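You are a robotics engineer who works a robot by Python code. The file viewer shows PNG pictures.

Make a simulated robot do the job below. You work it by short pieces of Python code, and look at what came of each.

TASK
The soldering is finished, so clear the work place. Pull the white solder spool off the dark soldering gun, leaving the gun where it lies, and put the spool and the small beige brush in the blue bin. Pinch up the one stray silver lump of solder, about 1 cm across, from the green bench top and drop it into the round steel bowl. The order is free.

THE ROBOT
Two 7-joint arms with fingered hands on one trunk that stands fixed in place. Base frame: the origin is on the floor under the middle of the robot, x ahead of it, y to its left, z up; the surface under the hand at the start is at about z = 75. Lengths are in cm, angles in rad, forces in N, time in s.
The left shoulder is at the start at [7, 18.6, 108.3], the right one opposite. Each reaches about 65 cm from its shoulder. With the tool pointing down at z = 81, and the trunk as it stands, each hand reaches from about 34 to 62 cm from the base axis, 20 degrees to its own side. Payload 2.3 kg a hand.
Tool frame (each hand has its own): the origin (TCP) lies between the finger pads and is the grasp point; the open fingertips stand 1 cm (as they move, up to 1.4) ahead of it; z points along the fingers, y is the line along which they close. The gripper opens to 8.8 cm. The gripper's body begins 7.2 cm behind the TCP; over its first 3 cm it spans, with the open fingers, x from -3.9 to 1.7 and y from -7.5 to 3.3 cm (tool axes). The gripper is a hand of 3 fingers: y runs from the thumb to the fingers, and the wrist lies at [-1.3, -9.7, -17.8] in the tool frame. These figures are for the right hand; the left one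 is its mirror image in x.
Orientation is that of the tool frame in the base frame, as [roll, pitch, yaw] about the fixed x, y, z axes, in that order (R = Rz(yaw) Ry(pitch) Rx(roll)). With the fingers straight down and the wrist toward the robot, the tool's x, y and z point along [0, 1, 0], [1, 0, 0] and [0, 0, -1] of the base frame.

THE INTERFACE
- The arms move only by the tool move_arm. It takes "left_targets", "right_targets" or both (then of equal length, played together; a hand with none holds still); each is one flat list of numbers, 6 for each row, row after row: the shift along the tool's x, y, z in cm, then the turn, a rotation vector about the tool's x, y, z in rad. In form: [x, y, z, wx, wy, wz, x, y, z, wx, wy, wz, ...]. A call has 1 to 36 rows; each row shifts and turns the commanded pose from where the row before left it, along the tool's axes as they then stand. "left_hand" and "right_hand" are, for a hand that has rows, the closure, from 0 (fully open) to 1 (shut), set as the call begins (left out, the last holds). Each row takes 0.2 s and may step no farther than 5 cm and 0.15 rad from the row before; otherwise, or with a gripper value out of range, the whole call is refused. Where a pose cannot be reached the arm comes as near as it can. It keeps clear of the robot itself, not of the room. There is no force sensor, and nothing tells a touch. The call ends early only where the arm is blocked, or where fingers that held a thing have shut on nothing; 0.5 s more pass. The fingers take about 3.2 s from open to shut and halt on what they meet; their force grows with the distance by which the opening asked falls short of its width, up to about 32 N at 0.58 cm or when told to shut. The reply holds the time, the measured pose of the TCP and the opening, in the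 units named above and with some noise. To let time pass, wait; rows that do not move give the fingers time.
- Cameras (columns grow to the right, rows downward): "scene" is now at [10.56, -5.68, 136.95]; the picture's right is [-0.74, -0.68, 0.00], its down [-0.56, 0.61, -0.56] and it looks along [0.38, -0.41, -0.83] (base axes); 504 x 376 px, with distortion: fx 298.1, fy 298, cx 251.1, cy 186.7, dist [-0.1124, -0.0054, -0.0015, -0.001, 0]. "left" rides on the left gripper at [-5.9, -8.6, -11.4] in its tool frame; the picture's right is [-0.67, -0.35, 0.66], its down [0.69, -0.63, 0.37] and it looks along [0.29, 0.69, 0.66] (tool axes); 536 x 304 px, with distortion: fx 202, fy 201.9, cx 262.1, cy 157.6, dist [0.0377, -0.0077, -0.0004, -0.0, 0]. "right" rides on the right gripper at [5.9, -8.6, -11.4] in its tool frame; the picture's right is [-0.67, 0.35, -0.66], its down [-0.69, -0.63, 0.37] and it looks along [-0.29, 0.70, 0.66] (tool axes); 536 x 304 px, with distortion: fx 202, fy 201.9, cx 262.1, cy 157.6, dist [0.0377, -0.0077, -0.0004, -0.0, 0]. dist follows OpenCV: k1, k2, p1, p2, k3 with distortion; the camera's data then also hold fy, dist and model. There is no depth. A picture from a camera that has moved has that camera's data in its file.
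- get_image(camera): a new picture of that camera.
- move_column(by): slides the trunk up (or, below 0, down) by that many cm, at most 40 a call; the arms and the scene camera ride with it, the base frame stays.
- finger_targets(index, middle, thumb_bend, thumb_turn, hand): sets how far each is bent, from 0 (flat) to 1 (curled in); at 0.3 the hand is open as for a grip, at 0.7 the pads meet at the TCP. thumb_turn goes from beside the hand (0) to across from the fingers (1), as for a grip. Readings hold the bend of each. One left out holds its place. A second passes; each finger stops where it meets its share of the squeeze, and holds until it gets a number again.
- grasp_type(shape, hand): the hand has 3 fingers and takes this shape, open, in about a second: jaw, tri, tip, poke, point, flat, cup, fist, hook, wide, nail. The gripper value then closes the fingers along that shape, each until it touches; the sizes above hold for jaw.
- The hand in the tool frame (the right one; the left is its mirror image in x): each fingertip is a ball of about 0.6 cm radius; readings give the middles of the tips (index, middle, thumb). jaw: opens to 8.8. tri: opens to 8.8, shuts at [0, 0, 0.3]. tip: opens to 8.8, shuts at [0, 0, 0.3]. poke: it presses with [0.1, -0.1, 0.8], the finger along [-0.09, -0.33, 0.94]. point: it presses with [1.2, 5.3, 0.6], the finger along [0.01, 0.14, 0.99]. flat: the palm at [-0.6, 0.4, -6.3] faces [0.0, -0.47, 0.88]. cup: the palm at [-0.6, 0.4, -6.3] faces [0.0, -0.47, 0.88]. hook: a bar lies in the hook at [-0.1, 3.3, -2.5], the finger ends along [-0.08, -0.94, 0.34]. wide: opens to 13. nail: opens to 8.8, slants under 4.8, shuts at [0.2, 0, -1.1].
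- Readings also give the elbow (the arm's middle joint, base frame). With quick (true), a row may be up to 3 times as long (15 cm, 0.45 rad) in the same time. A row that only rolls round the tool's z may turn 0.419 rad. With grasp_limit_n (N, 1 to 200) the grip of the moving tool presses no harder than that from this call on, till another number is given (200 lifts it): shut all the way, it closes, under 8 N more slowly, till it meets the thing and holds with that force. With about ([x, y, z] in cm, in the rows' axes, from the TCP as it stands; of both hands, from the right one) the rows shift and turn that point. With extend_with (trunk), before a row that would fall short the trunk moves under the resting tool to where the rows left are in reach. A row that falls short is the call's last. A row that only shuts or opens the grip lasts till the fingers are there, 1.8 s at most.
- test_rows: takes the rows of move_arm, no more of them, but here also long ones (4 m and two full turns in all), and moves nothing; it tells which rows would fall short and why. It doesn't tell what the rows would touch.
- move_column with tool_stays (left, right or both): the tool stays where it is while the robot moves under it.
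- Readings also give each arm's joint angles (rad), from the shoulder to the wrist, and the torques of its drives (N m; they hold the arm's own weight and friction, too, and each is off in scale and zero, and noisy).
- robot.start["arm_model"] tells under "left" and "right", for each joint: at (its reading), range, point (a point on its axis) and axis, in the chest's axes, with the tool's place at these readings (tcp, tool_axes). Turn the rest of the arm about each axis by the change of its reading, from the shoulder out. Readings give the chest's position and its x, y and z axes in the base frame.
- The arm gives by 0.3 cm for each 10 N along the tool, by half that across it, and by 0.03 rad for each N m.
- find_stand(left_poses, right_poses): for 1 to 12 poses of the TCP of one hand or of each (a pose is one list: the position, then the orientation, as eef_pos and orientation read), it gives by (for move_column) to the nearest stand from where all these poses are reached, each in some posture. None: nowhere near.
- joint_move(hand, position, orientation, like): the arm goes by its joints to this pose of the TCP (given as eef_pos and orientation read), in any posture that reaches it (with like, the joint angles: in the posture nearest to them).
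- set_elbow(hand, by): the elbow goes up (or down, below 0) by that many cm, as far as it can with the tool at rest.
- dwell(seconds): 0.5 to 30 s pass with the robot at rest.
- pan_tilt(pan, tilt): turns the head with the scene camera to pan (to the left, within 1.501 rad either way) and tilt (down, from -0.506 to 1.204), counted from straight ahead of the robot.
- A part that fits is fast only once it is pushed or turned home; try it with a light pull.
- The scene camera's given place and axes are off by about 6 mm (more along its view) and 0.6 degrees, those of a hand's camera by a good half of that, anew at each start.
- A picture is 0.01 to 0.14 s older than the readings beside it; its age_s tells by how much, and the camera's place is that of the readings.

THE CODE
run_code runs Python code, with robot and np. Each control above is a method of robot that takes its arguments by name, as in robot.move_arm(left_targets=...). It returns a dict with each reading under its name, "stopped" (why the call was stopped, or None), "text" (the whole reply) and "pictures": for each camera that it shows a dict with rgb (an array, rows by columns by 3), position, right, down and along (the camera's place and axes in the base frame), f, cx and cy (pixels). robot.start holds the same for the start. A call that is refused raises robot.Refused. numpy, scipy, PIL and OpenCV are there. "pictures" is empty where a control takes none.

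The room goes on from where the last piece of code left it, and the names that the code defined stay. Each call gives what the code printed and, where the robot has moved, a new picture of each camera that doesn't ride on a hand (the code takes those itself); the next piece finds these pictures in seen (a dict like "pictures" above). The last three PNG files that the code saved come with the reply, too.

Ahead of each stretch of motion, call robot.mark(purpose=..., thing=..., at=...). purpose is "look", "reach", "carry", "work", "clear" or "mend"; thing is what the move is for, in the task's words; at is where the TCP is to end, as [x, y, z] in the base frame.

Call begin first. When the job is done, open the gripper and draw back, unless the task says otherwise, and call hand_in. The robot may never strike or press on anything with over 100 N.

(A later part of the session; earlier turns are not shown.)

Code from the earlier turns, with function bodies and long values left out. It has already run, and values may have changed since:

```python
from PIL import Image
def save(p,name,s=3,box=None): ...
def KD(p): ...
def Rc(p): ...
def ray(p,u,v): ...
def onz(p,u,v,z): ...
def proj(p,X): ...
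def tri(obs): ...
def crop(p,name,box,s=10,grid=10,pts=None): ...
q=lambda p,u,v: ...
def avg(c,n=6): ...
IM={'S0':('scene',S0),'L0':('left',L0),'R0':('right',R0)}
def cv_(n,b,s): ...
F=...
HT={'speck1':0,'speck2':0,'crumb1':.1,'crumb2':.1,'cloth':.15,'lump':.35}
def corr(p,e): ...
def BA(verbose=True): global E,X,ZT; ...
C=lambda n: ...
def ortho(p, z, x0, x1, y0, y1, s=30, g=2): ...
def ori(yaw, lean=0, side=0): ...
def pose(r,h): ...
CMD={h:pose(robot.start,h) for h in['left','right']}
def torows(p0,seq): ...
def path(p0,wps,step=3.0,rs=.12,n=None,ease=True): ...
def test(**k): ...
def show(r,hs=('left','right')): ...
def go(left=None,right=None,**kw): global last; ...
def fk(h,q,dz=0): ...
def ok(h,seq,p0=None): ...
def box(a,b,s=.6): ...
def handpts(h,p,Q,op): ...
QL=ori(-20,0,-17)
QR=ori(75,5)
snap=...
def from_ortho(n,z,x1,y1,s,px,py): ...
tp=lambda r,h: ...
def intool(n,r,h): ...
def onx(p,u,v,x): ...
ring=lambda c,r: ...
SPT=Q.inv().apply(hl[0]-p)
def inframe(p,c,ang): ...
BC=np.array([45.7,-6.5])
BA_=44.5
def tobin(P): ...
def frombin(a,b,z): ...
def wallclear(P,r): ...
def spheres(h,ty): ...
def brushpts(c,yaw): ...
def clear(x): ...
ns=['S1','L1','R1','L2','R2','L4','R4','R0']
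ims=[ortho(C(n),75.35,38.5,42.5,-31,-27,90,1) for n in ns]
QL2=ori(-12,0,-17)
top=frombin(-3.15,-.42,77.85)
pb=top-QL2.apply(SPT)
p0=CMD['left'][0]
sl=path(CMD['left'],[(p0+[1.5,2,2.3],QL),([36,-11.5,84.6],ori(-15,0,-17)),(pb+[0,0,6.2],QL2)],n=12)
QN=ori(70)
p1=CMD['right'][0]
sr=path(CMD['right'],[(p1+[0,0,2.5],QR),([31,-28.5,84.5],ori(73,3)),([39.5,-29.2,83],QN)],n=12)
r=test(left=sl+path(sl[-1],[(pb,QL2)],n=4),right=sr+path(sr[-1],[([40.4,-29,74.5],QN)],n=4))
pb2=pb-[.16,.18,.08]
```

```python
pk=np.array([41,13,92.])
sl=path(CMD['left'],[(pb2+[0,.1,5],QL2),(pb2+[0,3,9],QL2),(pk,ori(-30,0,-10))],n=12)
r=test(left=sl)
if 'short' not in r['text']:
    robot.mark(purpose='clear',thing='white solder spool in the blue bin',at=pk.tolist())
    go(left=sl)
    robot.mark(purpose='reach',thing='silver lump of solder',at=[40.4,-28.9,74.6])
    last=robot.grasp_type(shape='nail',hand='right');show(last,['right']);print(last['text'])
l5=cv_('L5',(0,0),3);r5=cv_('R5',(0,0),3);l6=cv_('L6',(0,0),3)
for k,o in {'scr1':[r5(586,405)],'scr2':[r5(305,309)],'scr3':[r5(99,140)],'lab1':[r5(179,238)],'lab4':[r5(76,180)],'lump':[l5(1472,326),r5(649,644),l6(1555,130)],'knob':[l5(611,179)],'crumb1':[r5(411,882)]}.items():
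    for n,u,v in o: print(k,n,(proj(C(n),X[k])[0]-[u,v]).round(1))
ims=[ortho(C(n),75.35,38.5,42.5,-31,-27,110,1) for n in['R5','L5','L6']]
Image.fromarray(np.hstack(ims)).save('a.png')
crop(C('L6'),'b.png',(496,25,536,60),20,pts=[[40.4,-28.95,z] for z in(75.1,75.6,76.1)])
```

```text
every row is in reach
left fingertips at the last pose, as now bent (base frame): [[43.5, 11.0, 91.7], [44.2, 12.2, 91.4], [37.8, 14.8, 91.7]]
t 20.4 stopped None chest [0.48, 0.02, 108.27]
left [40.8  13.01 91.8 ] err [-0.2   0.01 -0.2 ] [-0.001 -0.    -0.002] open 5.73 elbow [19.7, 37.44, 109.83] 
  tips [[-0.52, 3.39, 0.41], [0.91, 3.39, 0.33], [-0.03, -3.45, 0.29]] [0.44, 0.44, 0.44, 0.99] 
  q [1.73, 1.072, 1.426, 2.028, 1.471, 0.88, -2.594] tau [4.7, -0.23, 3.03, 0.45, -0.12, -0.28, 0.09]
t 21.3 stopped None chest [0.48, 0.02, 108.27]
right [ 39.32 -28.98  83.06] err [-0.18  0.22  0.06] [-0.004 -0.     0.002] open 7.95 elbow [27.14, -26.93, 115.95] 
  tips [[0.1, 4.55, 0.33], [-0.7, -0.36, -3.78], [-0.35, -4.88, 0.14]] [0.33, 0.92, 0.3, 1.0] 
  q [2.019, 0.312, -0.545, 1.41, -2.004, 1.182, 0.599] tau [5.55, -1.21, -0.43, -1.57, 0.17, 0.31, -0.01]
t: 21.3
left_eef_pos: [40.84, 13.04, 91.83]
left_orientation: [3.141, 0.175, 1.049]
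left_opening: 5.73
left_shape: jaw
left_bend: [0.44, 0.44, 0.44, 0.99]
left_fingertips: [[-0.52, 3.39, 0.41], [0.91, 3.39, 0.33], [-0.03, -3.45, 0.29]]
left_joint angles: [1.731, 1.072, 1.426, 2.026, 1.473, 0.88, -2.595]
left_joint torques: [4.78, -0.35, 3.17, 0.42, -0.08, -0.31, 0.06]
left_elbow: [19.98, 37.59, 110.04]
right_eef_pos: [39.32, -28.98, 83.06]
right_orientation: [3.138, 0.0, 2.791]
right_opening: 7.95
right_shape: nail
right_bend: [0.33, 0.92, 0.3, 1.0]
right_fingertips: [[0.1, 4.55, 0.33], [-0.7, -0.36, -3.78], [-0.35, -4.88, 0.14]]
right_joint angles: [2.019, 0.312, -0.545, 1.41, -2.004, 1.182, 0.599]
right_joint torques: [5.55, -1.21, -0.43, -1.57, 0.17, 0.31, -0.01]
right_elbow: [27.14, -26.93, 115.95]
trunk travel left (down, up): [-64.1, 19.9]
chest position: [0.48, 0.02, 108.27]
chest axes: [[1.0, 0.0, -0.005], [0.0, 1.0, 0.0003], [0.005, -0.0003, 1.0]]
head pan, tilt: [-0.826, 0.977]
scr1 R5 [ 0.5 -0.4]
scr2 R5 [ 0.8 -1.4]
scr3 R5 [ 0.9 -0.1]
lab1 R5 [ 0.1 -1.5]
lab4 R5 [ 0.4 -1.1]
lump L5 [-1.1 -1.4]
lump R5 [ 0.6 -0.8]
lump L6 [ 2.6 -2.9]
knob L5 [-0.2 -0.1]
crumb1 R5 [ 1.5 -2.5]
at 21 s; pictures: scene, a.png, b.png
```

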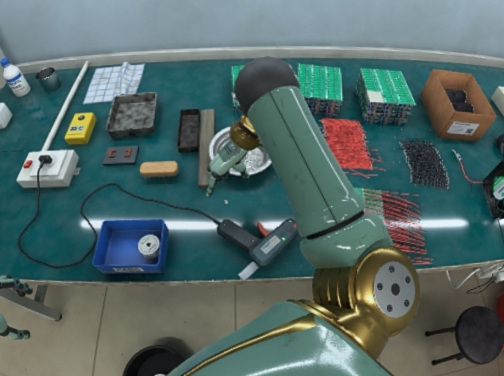

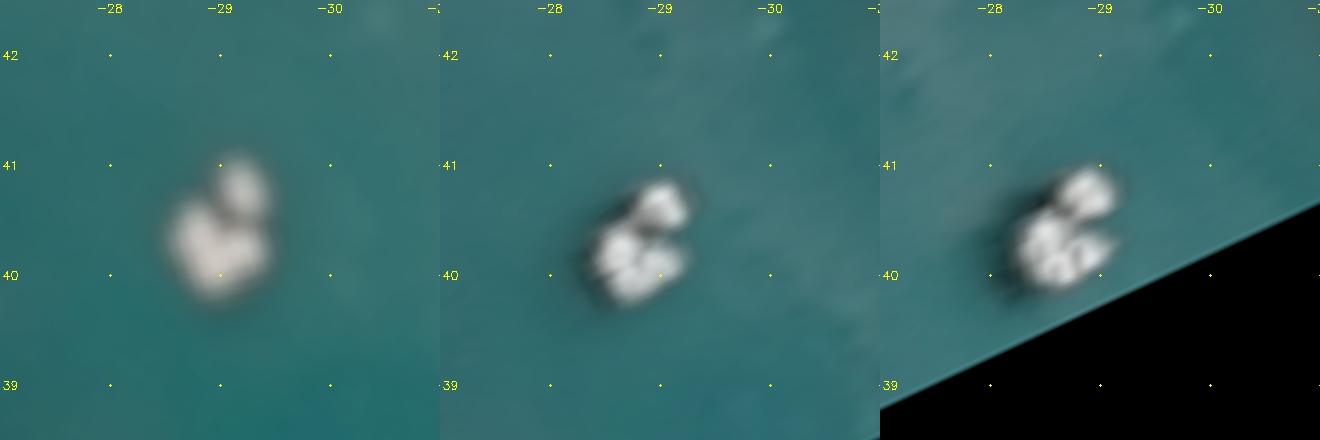

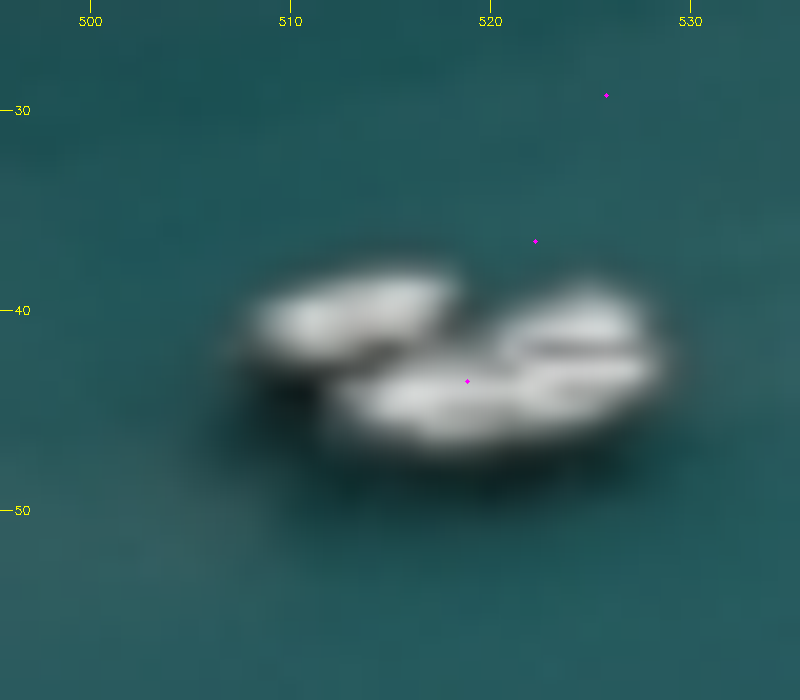

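```python
for k,o in {'scr1':[r5(586,405)],'scr2':[r5(305,309)],'scr3':[r5(99,140)],'lab1':[r5(179,238)],'lab4':[r5(76,180)],'lump':[l5(1472,326),r5(649,644),l6(1555,130)],'knob':[l5(611,179)],'crumb1':[r5(411,882)]}.items(): F[k]+=o
HT['lump']=.25
BA(False);print(X['lump'])
lump=X['lump'].copy()
ph=np.array([lump[0],lump[1],77.0])-QN.apply([.1,0,0])-[-.18,.2,0]
robot.mark(purpose='reach',thing='silver lump of solder',at=[40.4,-28.9,75])
go(right=path(CMD['right'],[(ph+[0,0,2],QN),(ph,QN)],n=11),right_hand=.77)
snap(7,('right',),n=4);crop(C('R7'),'a.png',(200,140,320,250),9,pts=np.vstack([tp(last,'right'),lump]));print(tp(last,'right'))
```

```text
ZT 75.16977604045636 0.1670132595464827
{'scene': array([ 0.217, -0.091, -0.539,  0.005, -0.003, -0.001]), 'left': array([-0.151, -0.102,  0.879, -0.004,  0.003,  0.005]), 'right': array([ 0.087, -0.001, -0.2  , -0.004, -0.003, -0.003])}
[ 40.50710559 -28.93819225  75.27553775]
t 24.6 stopped None chest [0.49, 0.02, 108.27]
right [ 40.67 -28.99  77.06] err [-0.11  0.18  0.06] [-0.004 -0.     0.002] open 1.92 elbow [28.11, -27.29, 110.12] 
  tips [[0.24, 1.69, -1.02], [-0.64, -0.29, -3.96], [0.08, -1.59, -1.08]] [0.71, 0.93, 0.5, 1.0] 
  q [1.758, 0.356, -0.447, 1.169, -1.936, 1.152, 0.611] tau [6.27, -0.03, -0.74, -1.82, 0.12, 0.38, 0.01]
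[[ 41.02377508 -27.32382659  78.08606499]
 [ 41.16658093 -29.49552966  81.01893258]
 [ 40.04744475 -30.45943727  78.13428072]]
at 25 s; pictures: scene, a.png
```

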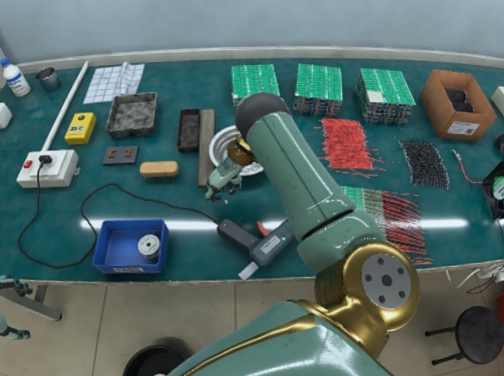

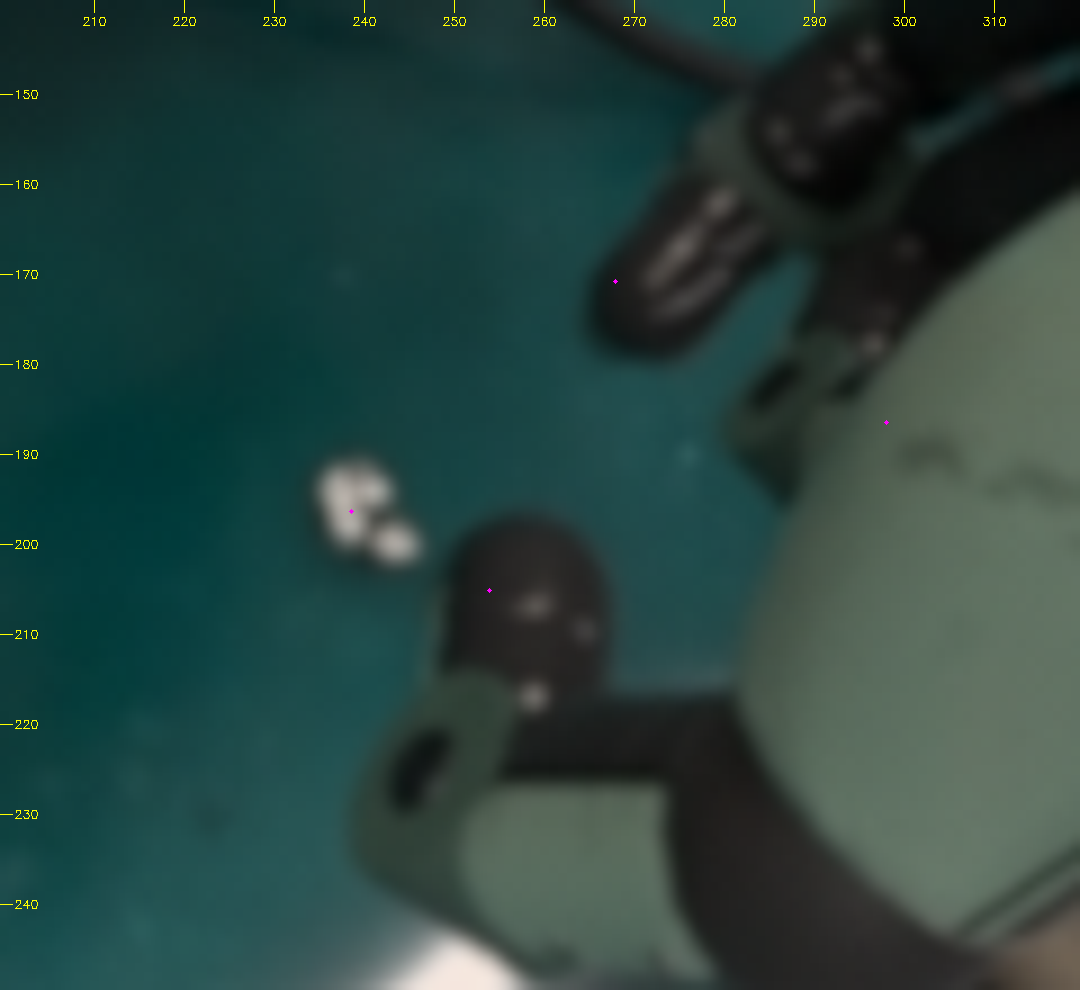

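```python
p7=C('R7');T=tp(last,'right')
def near(p,u,v,X0):
    o,d=ray(p,u,v);return o+d*np.dot(X0-o,d)
ti,tt=near(p7,271.6,172.5,T[0]),near(p7,258.3,205.7,T[2]);mid=(ti+tt)/2
lv=onz(p7,240,196.3,75.35);print(ti,tt,mid,lv)
d=lv-mid;d[2]=0;print('shift',d)
pn=CMD['right'][0]+d;pn[2]=75.05
go(right=path(CMD['right'],[(pn,QN)],n=3))
snap(8,('right',),n=4);crop(C('R8'),'a.png',(220,140,320,240),10,pts=np.vstack([tp(last,'right'),lv]));print(tp(last,'right'))
```

```text
[ 41.28407197 -27.41518214  78.24392288] [ 40.28519599 -30.4633543   78.31827395] [ 40.78463398 -28.93926822  78.28109842] [ 40.60332726 -28.91745158  75.35      ]
shift [-0.18130672  0.02181664  0.        ]
t 25.5 stopped None chest [0.5, 0.01, 108.28]
right [ 40.37 -28.99  75.12] err [-0.23  0.16  0.07] [-0.004 -0.     0.002] open 1.92 elbow [28.05, -27.68, 108.26] 
  tips [[0.24, 1.69, -1.02], [-0.64, -0.29, -3.96], [0.08, -1.59, -1.08]] [0.71, 0.93, 0.5, 1.0] 
  q [1.681, 0.37, -0.419, 1.121, -1.913, 1.14, 0.595] tau [5.71, -0.12, -0.27, -1.31, 0.22, 0.23, -0.04]
[[ 40.72377508 -27.32382659  76.14606499]
 [ 40.86658093 -29.49552966  79.07893258]
 [ 39.74744475 -30.45943727  76.19428072]]
at 25 s; pictures: scene, a.png
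```

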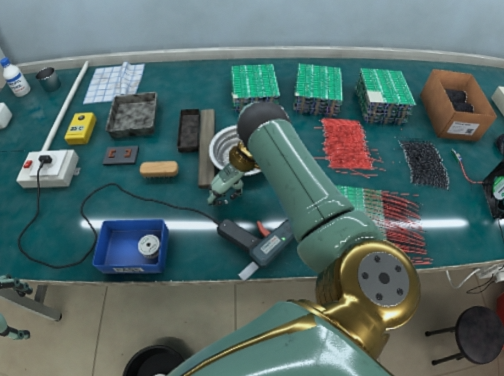

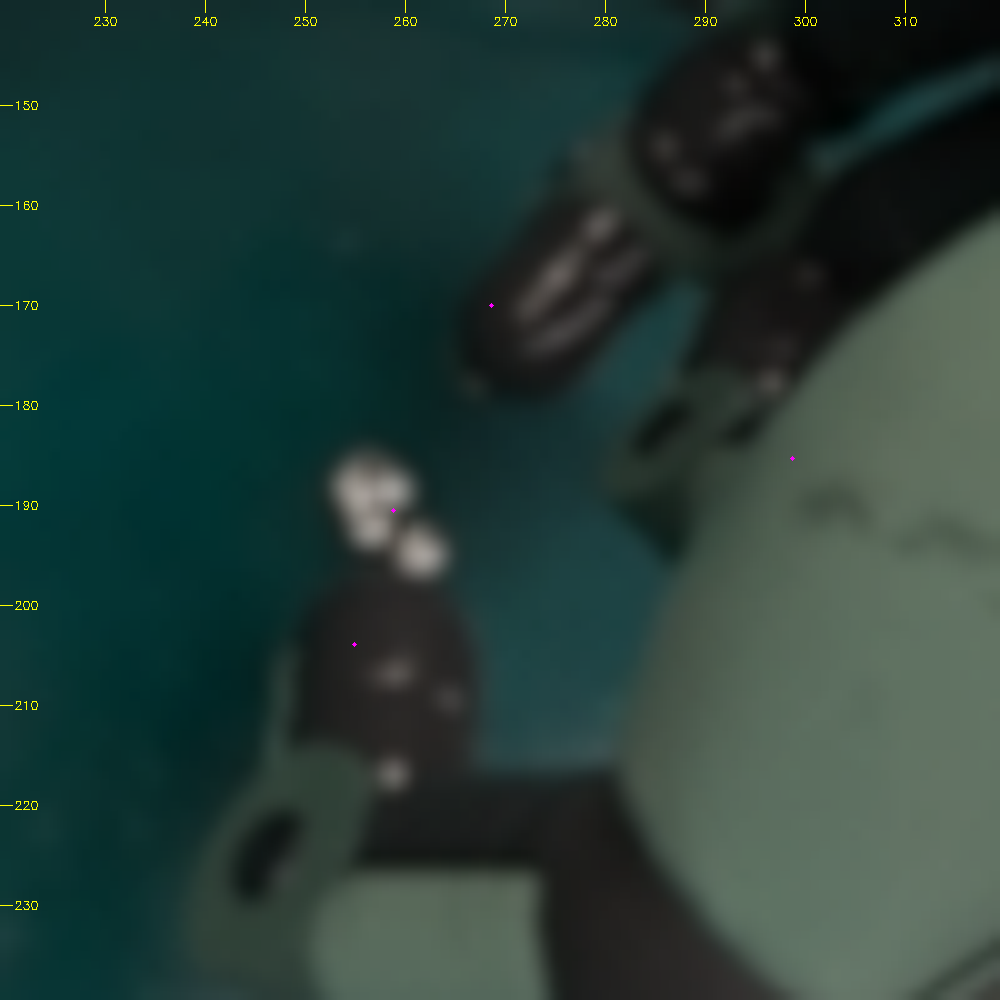

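```python
pn[2]=74.45
go(right=path(CMD['right'],[(pn.copy(),QN)],n=2))
snap(9,('right',),n=3);crop(C('R9'),'a.png',(220,140,320,240),10)
```

```text
t 26.1 stopped None chest [0.48, 0.02, 108.28]
right [ 40.38 -29.03  74.46] err [-0.22  0.12  0.01] [-0.006 -0.     0.002] open 1.93 elbow [27.87, -27.8, 108.03] 
  tips [[0.24, 1.69, -1.02], [-0.64, -0.29, -3.96], [0.08, -1.59, -1.08]] [0.71, 0.93, 0.5, 1.0] 
  q [1.656, 0.372, -0.412, 1.096, -1.906, 1.138, 0.599] tau [5.34, 0.04, -0.44, -1.48, 0.06, 0.19, 0.01]
at 26 s; pictures: scene, a.png
```

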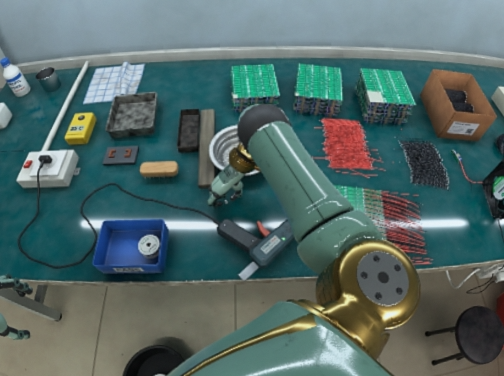

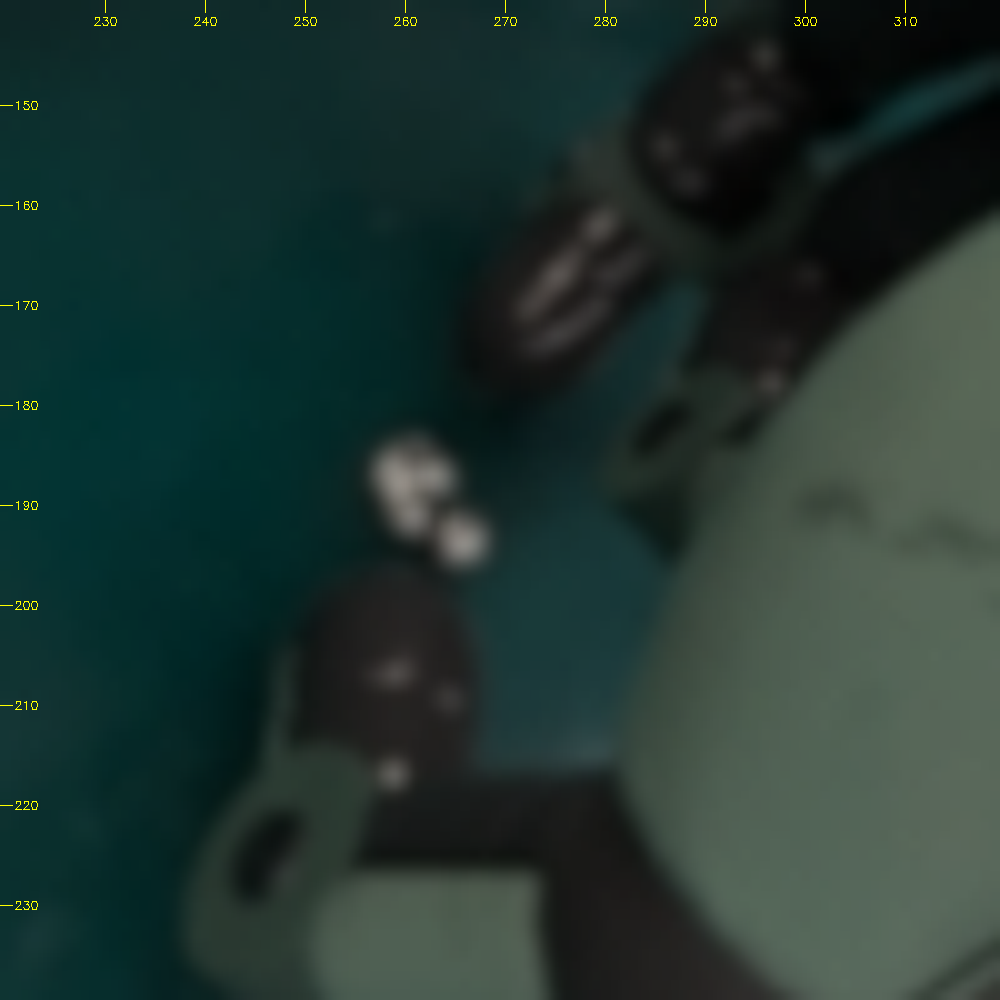

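```python
pn[2]=74.25
go(right=[(pn.copy(),QN)])
snap(10,('right',),n=3);crop(C('R10'),'a.png',(220,140,320,240),10)
print([IM['R%d'%i][1]['position'].round(2) for i in(8,9,10)])
```

```text
t 26.7 stopped None chest [0.48, 0.08, 108.23]
right [ 40.39 -29.12  74.55] err [-0.21  0.03  0.3 ] [-0.006 -0.     0.002] open 2.04 elbow [27.98, -27.74, 107.93] 
  tips [[0.23, 1.62, -1.15], [-0.64, -0.29, -3.96], [0.08, -1.59, -1.08]] [0.71, 0.93, 0.5, 1.0] 
  q [1.646, 0.374, -0.41, 1.08, -1.906, 1.14, 0.604] tau [4.15, -0.43, -0.29, -1.4, 0.02, -0.05, -0.01]
[array([ 31.85, -35.29,  86.55]), array([ 31.84, -35.13,  85.96]), array([ 31.85, -35.25,  86.03])]
at 27 s; pictures: scene, a.png
```

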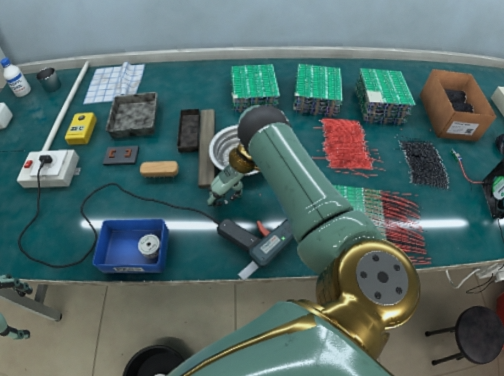

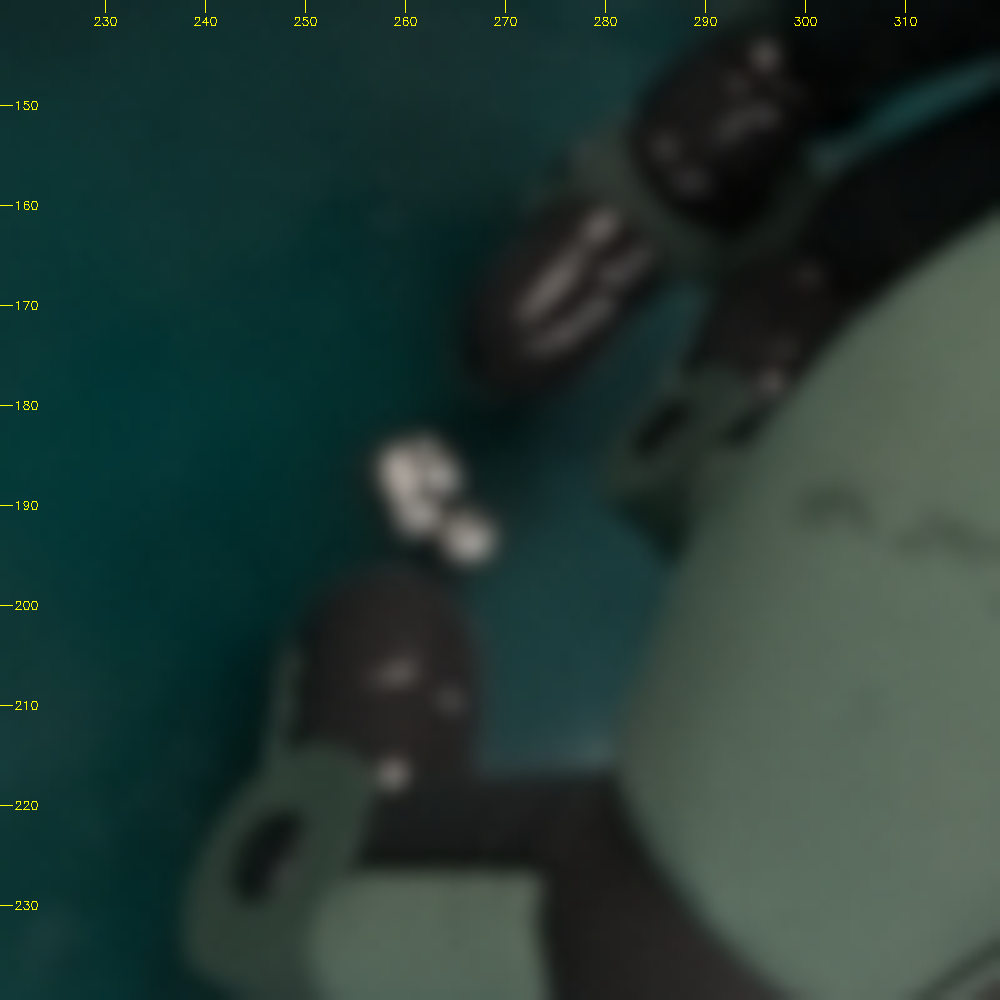

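```python
go(right=[CMD['right']],right_hand=1.0,grasp_limit_n=5)
snap(11,('right',),n=3);crop(C('R11'),'a.png',(220,140,320,240),10)
```

```text
t 28.6 stopped None chest [0.49, 0.07, 108.23]
right [ 40.36 -29.08  74.5 ] err [-0.24  0.07  0.25] [-0.004 -0.     0.002] open 0.42 elbow [27.98, -27.74, 107.93] 
  tips [[0.26, 0.44, -1.11], [-0.71, -0.32, -4.51], [0.2, -1.25, -1.22]] [0.76, 0.97, 0.5, 1.0] 
  q [1.648, 0.372, -0.408, 1.086, -1.904, 1.138, 0.6] tau [4.15, -0.6, -0.38, -1.43, -0.01, 0.01, -0.01]
at 29 s; pictures: scene, a.png
```

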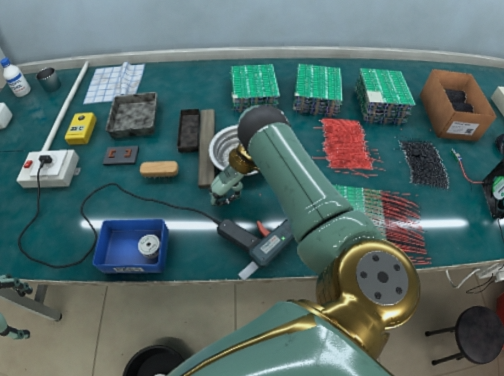

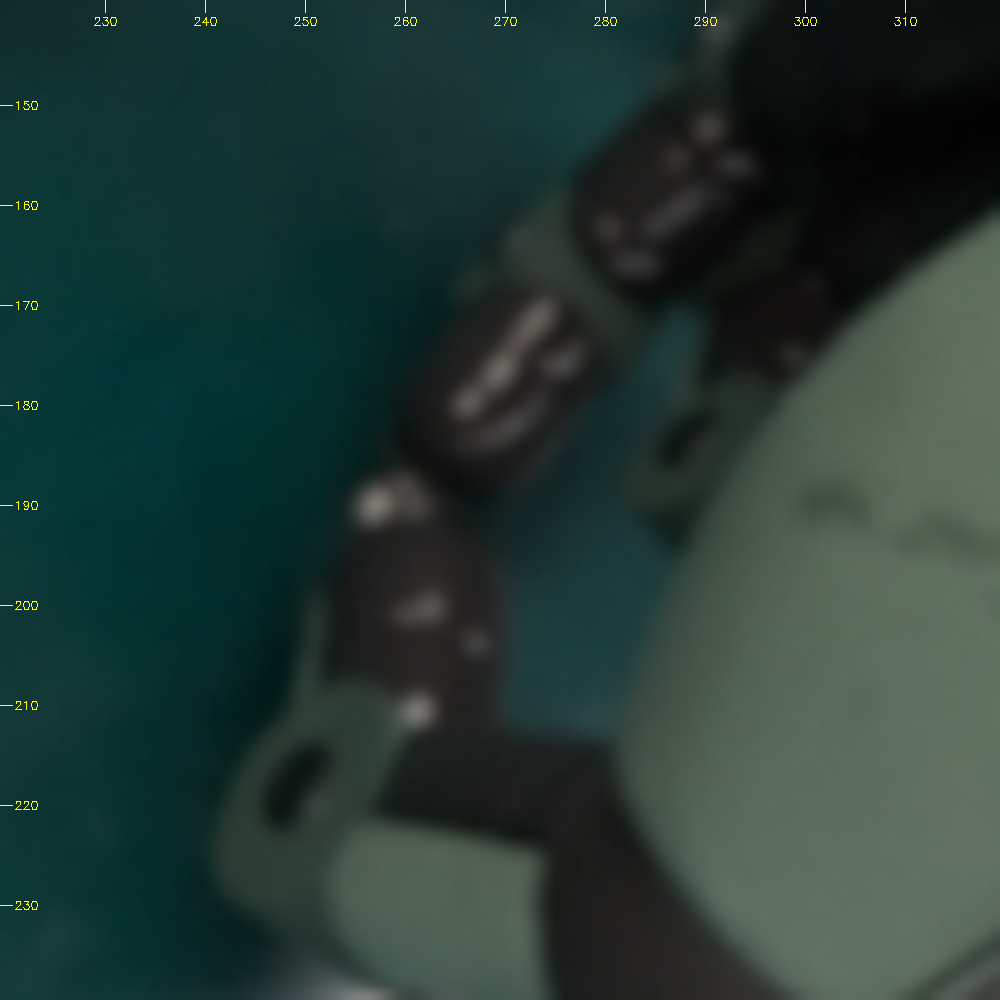

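```python
robot.mark(purpose='carry',thing='silver lump of solder to the round steel bowl',at=[46.3,-40.6,77.5])
go(right=[(pn+[0,0,z],QN) for z in(.4,1.1,1.9,2.7)])
snap(12,('right',),n=3);crop(C('R12'),'a.png',(200,140,320,240),9)
```

```text
t 29.8 stopped None chest [0.54, -0.08, 108.25]
right [ 40.39 -28.97  77.07] err [-0.21  0.18  0.12] [-0.004 -0.     0.002] open 0.11 elbow [28.06, -27.78, 110.33] 
  tips [[0.29, 0.29, -0.96], [-0.68, -0.28, -4.62], [0.18, -1.18, -1.11]] [0.76, 0.98, 0.5, 1.0] 
  q [1.777, 0.372, -0.424, 1.194, -1.963, 1.129, 0.606] tau [5.53, -0.82, -0.33, -1.83, 0.13, 0.38, 0.01]
at 30 s; pictures: scene, a.png
```

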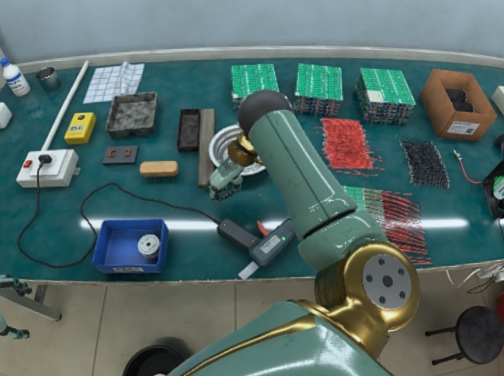

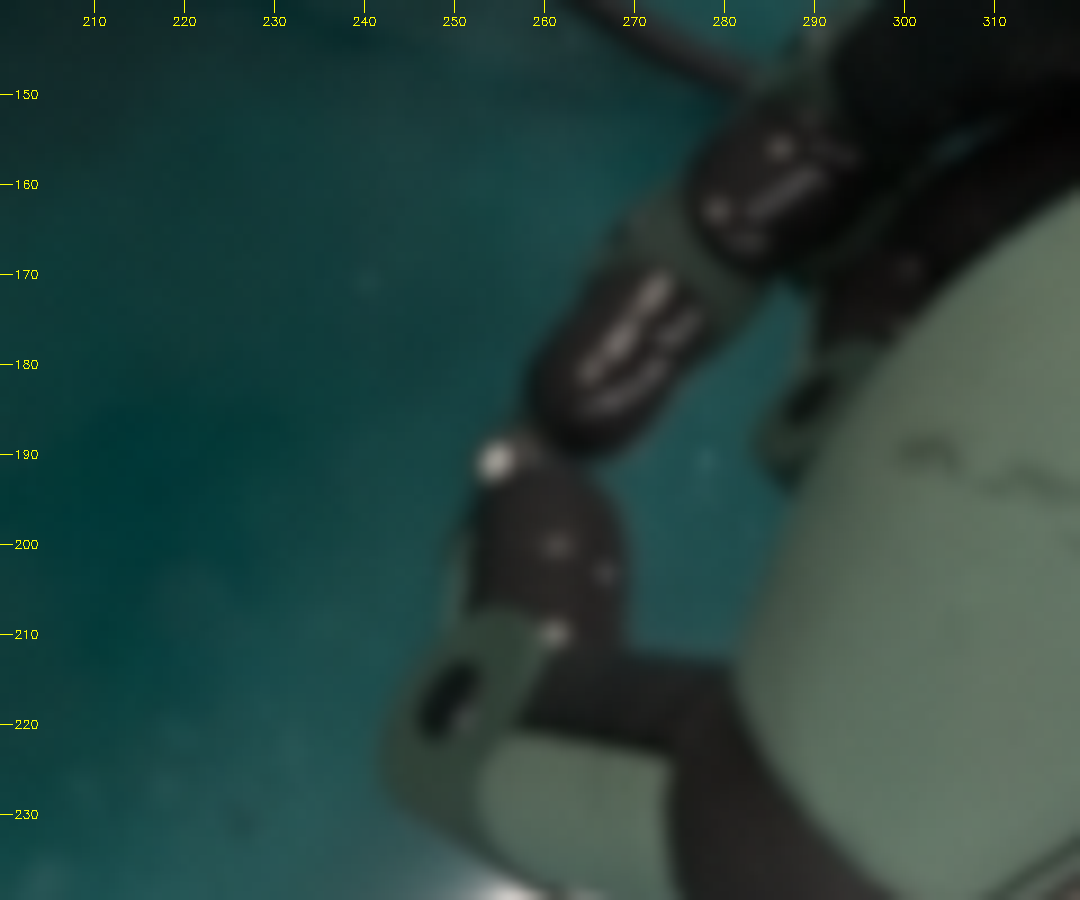

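```python
pw=np.array([46.5,-40.6,77.3]);QW=ori(40)
sr=path(CMD['right'],[([40.9,-29.8,81],QN),([43.3,-34.8,82.3],ori(57)),([46.1,-39.8,80.8],ori(44)),(pw,QW)],n=16)
r=test(right=sr)
if 'short' not in r['text']:
    go(right=sr)
    snap(13,('right','scene'),n=4);crop(C('R13'),'a.png',(170,120,330,270),7);crop(C('S13'),'b.png',(190,100,310,220),8)
```

```text
right hand would fall short: row 12, 13, 14, 15 (row 12: the arm is stretched; short by 0.3 cm and 0.017 rad; the last pose is in reach with the trunk moved by -5.0 cm; with extend_with the robot looks for a place from which the rows are in reach)
right fingertips at the last pose, as now bent (base frame): [[46.3, -40.1, 78.3], [46.5, -41.2, 81.9], [45.2, -41.1, 78.4]]
at 30 s; pictures: scene
```

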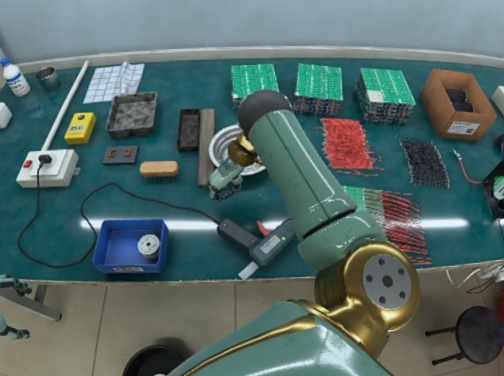

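```python
pw=np.array([45.8,-40.2,77.3])
def tobowl(yw): return path(CMD['right'],[([40.8,-29.8,81],ori(64)),([43,-34.8,82.3],ori(64*.55+yw*.45)),([45.4,-39.4,80.8],ori(yw+7)),(pw,ori(yw))],n=16)
for yw in(25,15,5): print(yw,ok('right',tobowl(yw))[:200])
for lean in(0,6,12):
    Q=ori(-46,lean);print(lean,ok('right',path(CMD['right'],[([45.8,-40,83],ori(15)),([58,-23.2,84],Q),([58.3,-23.3,78.3],Q)]))[:230])
    print(robot.find_stand(right_poses=[[58.3,-23.3,78.3]+Q.as_euler('xyz').tolist(),[47.8,-4.7,78.5]+ori(7,lean).as_euler('xyz').tolist()])['text'])
Image.fromarray(np.vstack([np.hstack([ortho(inframe(C(n),[58.3,-23.3],44.5),z,-6,6,-4,4,36,1) for n in['S1','L0','R0','L5','L6']]) for z in(79.2,78.7)])).save('b.png')
```

```text
25 every row is in reach
15 every row is in reach
5 every row is in reach
0 right hand would fall short: row 18, 19, 20, 21, 22, 23, 24 (row 18: joint 7 at its end (1 is at the shoulder); short by 0.8 cm and 0.035 rad; the last pose is in reach with the trunk moved by -5.0 cm; with extend_with the robot l
by: None
6 every row is in reach
by: None
12 every row is in reach
by: -10.0
at 30 s; pictures: scene, b.png
```

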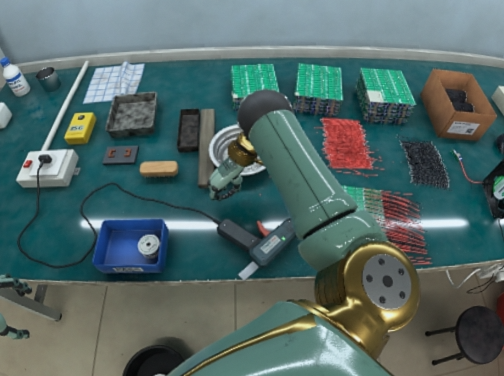

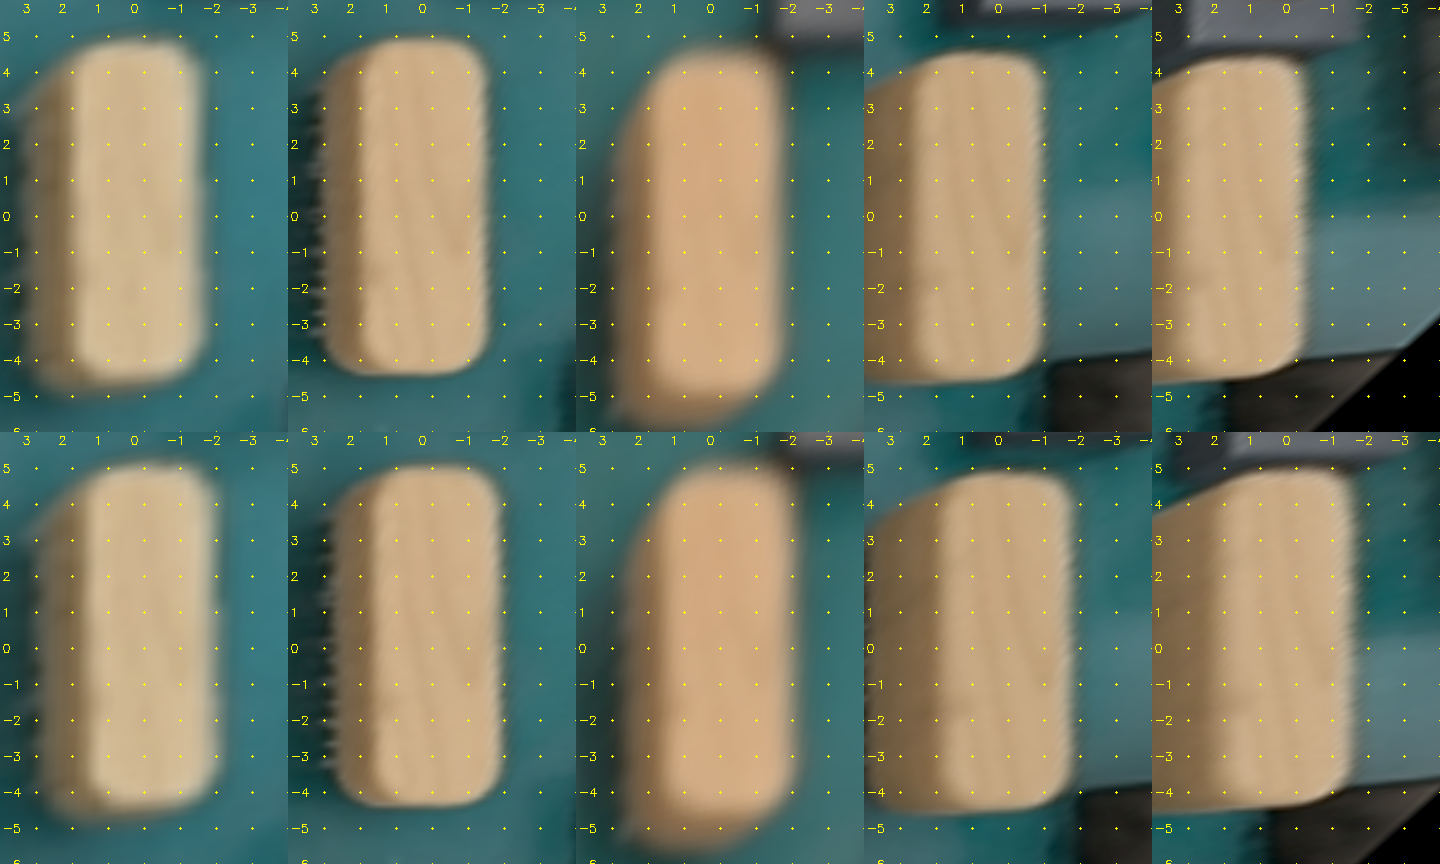

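```python
sr=tobowl(20);r=test(right=sr)
if 'short' not in r['text']:
    robot.mark(purpose='carry',thing='silver lump of solder to the round steel bowl',at=pw.tolist())
    go(right=sr)
    snap(13,('right','scene'),n=4);crop(C('R13'),'a.png',(170,120,330,270),7);save(IM['R13'][1],'b.png',2)
```

```text
every row is in reach
right fingertips at the last pose, as now bent (base frame): [[45.7, -39.7, 78.3], [45.5, -40.9, 82.0], [44.3, -40.3, 78.4]]
t 34.0 stopped None chest [0.57, -0.05, 108.17]
right [ 45.58 -40.1   77.34] err [-0.22  0.1   0.04] [-0.003 -0.001 -0.   ] open 0.11 elbow [26.65, -31.06, 108.14] 
  tips [[0.29, 0.29, -0.96], [-0.68, -0.28, -4.62], [0.18, -1.18, -1.11]] [0.76, 0.98, 0.5, 1.0] 
  q [1.679, 0.518, -0.499, 0.951, -1.648, 0.888, 1.182] tau [6.11, -0.67, -0.48, -1.92, 0.26, 0.14, -0.03]
at 34 s; pictures: scene, a.png, b.png
```

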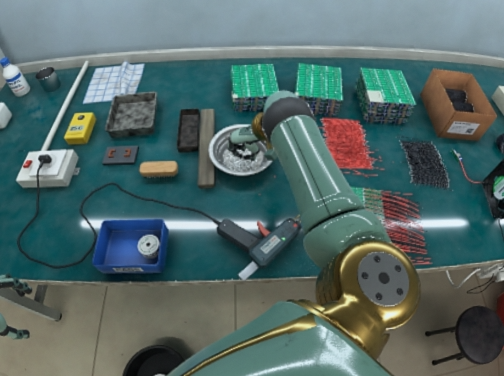

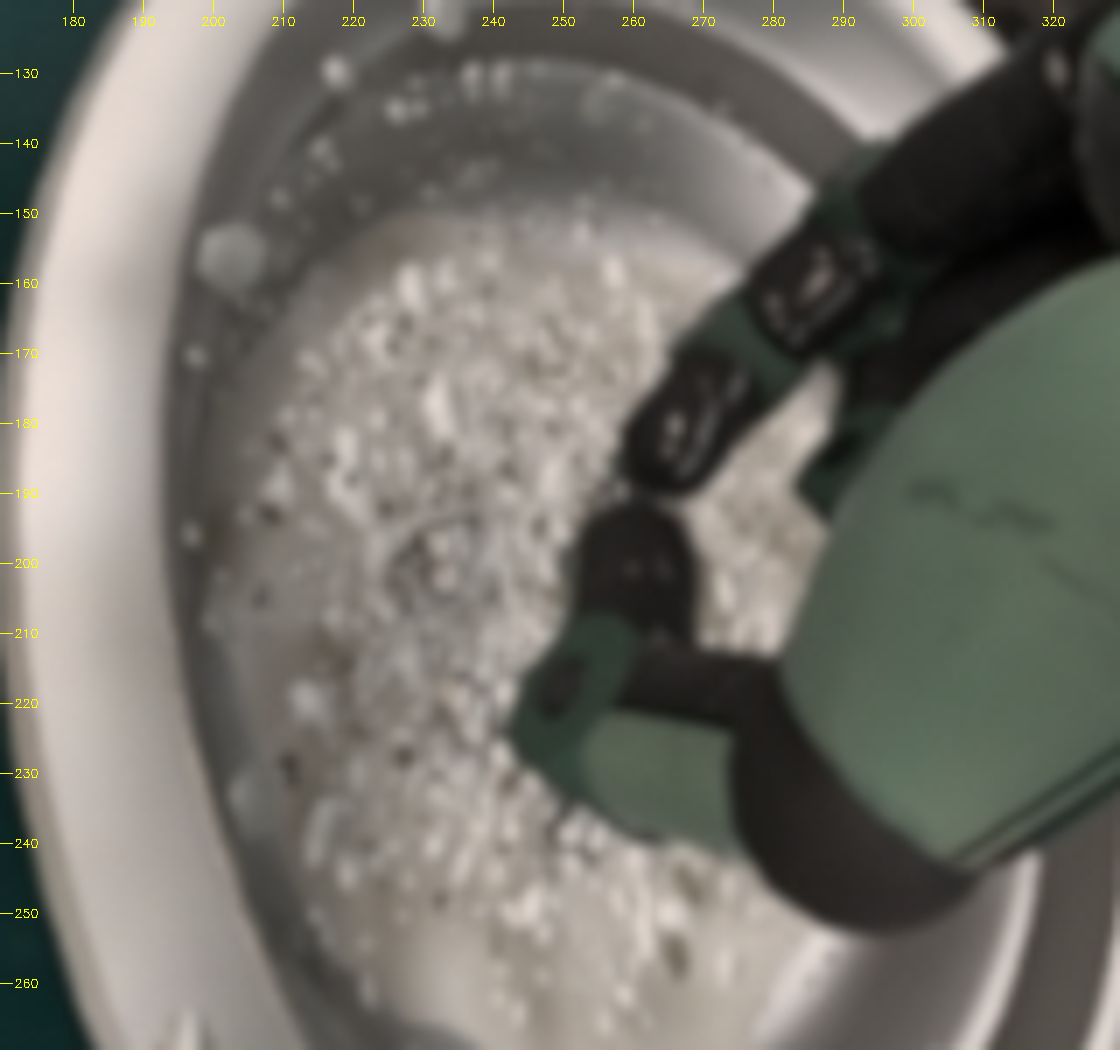

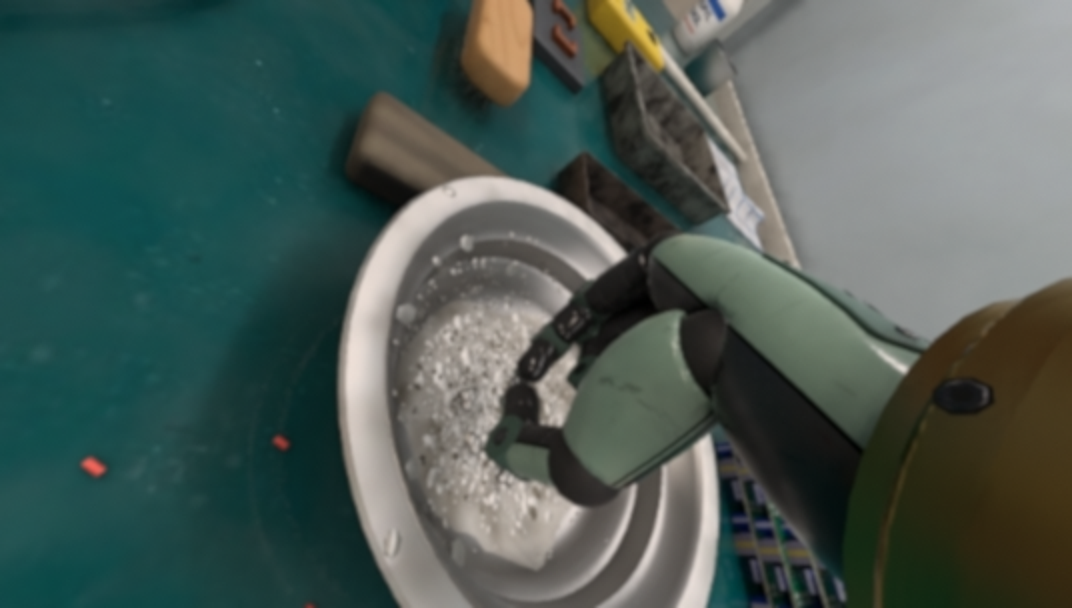

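```python
robot.mark(purpose='clear',thing='silver lump of solder',at=pw.tolist())
go(right=[CMD['right']],right_hand=.65)
snap(14,('right','scene'),n=4);crop(C('R14'),'a.png',(170,120,330,270),7)
a,b=IM['R13'][1]['rgb'],IM['R14'][1]['rgb'];d=dict(IM['R14'][1]);d['rgb']=np.clip(128+2*(b-a*b.mean()/a.mean()),0,255);crop(d,'b.png',(170,120,330,270),6)
```

```text
t 35.3 stopped None chest [0.57, -0.05, 108.17]
right [ 45.58 -40.1   77.35] err [-0.22  0.1   0.05] [-0.003 -0.001 -0.   ] open 3.06 elbow [26.65, -31.06, 108.14] 
  tips [[0.02, 2.09, -1.03], [-0.69, -0.31, -3.96], [0.12, -2.17, -1.22]] [0.66, 0.93, 0.47, 1.0] 
  q [1.679, 0.518, -0.499, 0.951, -1.648, 0.888, 1.182] tau [5.73, -0.51, -0.52, -1.9, 0.25, 0.17, -0.02]
at 35 s; pictures: scene, a.png, b.png
```

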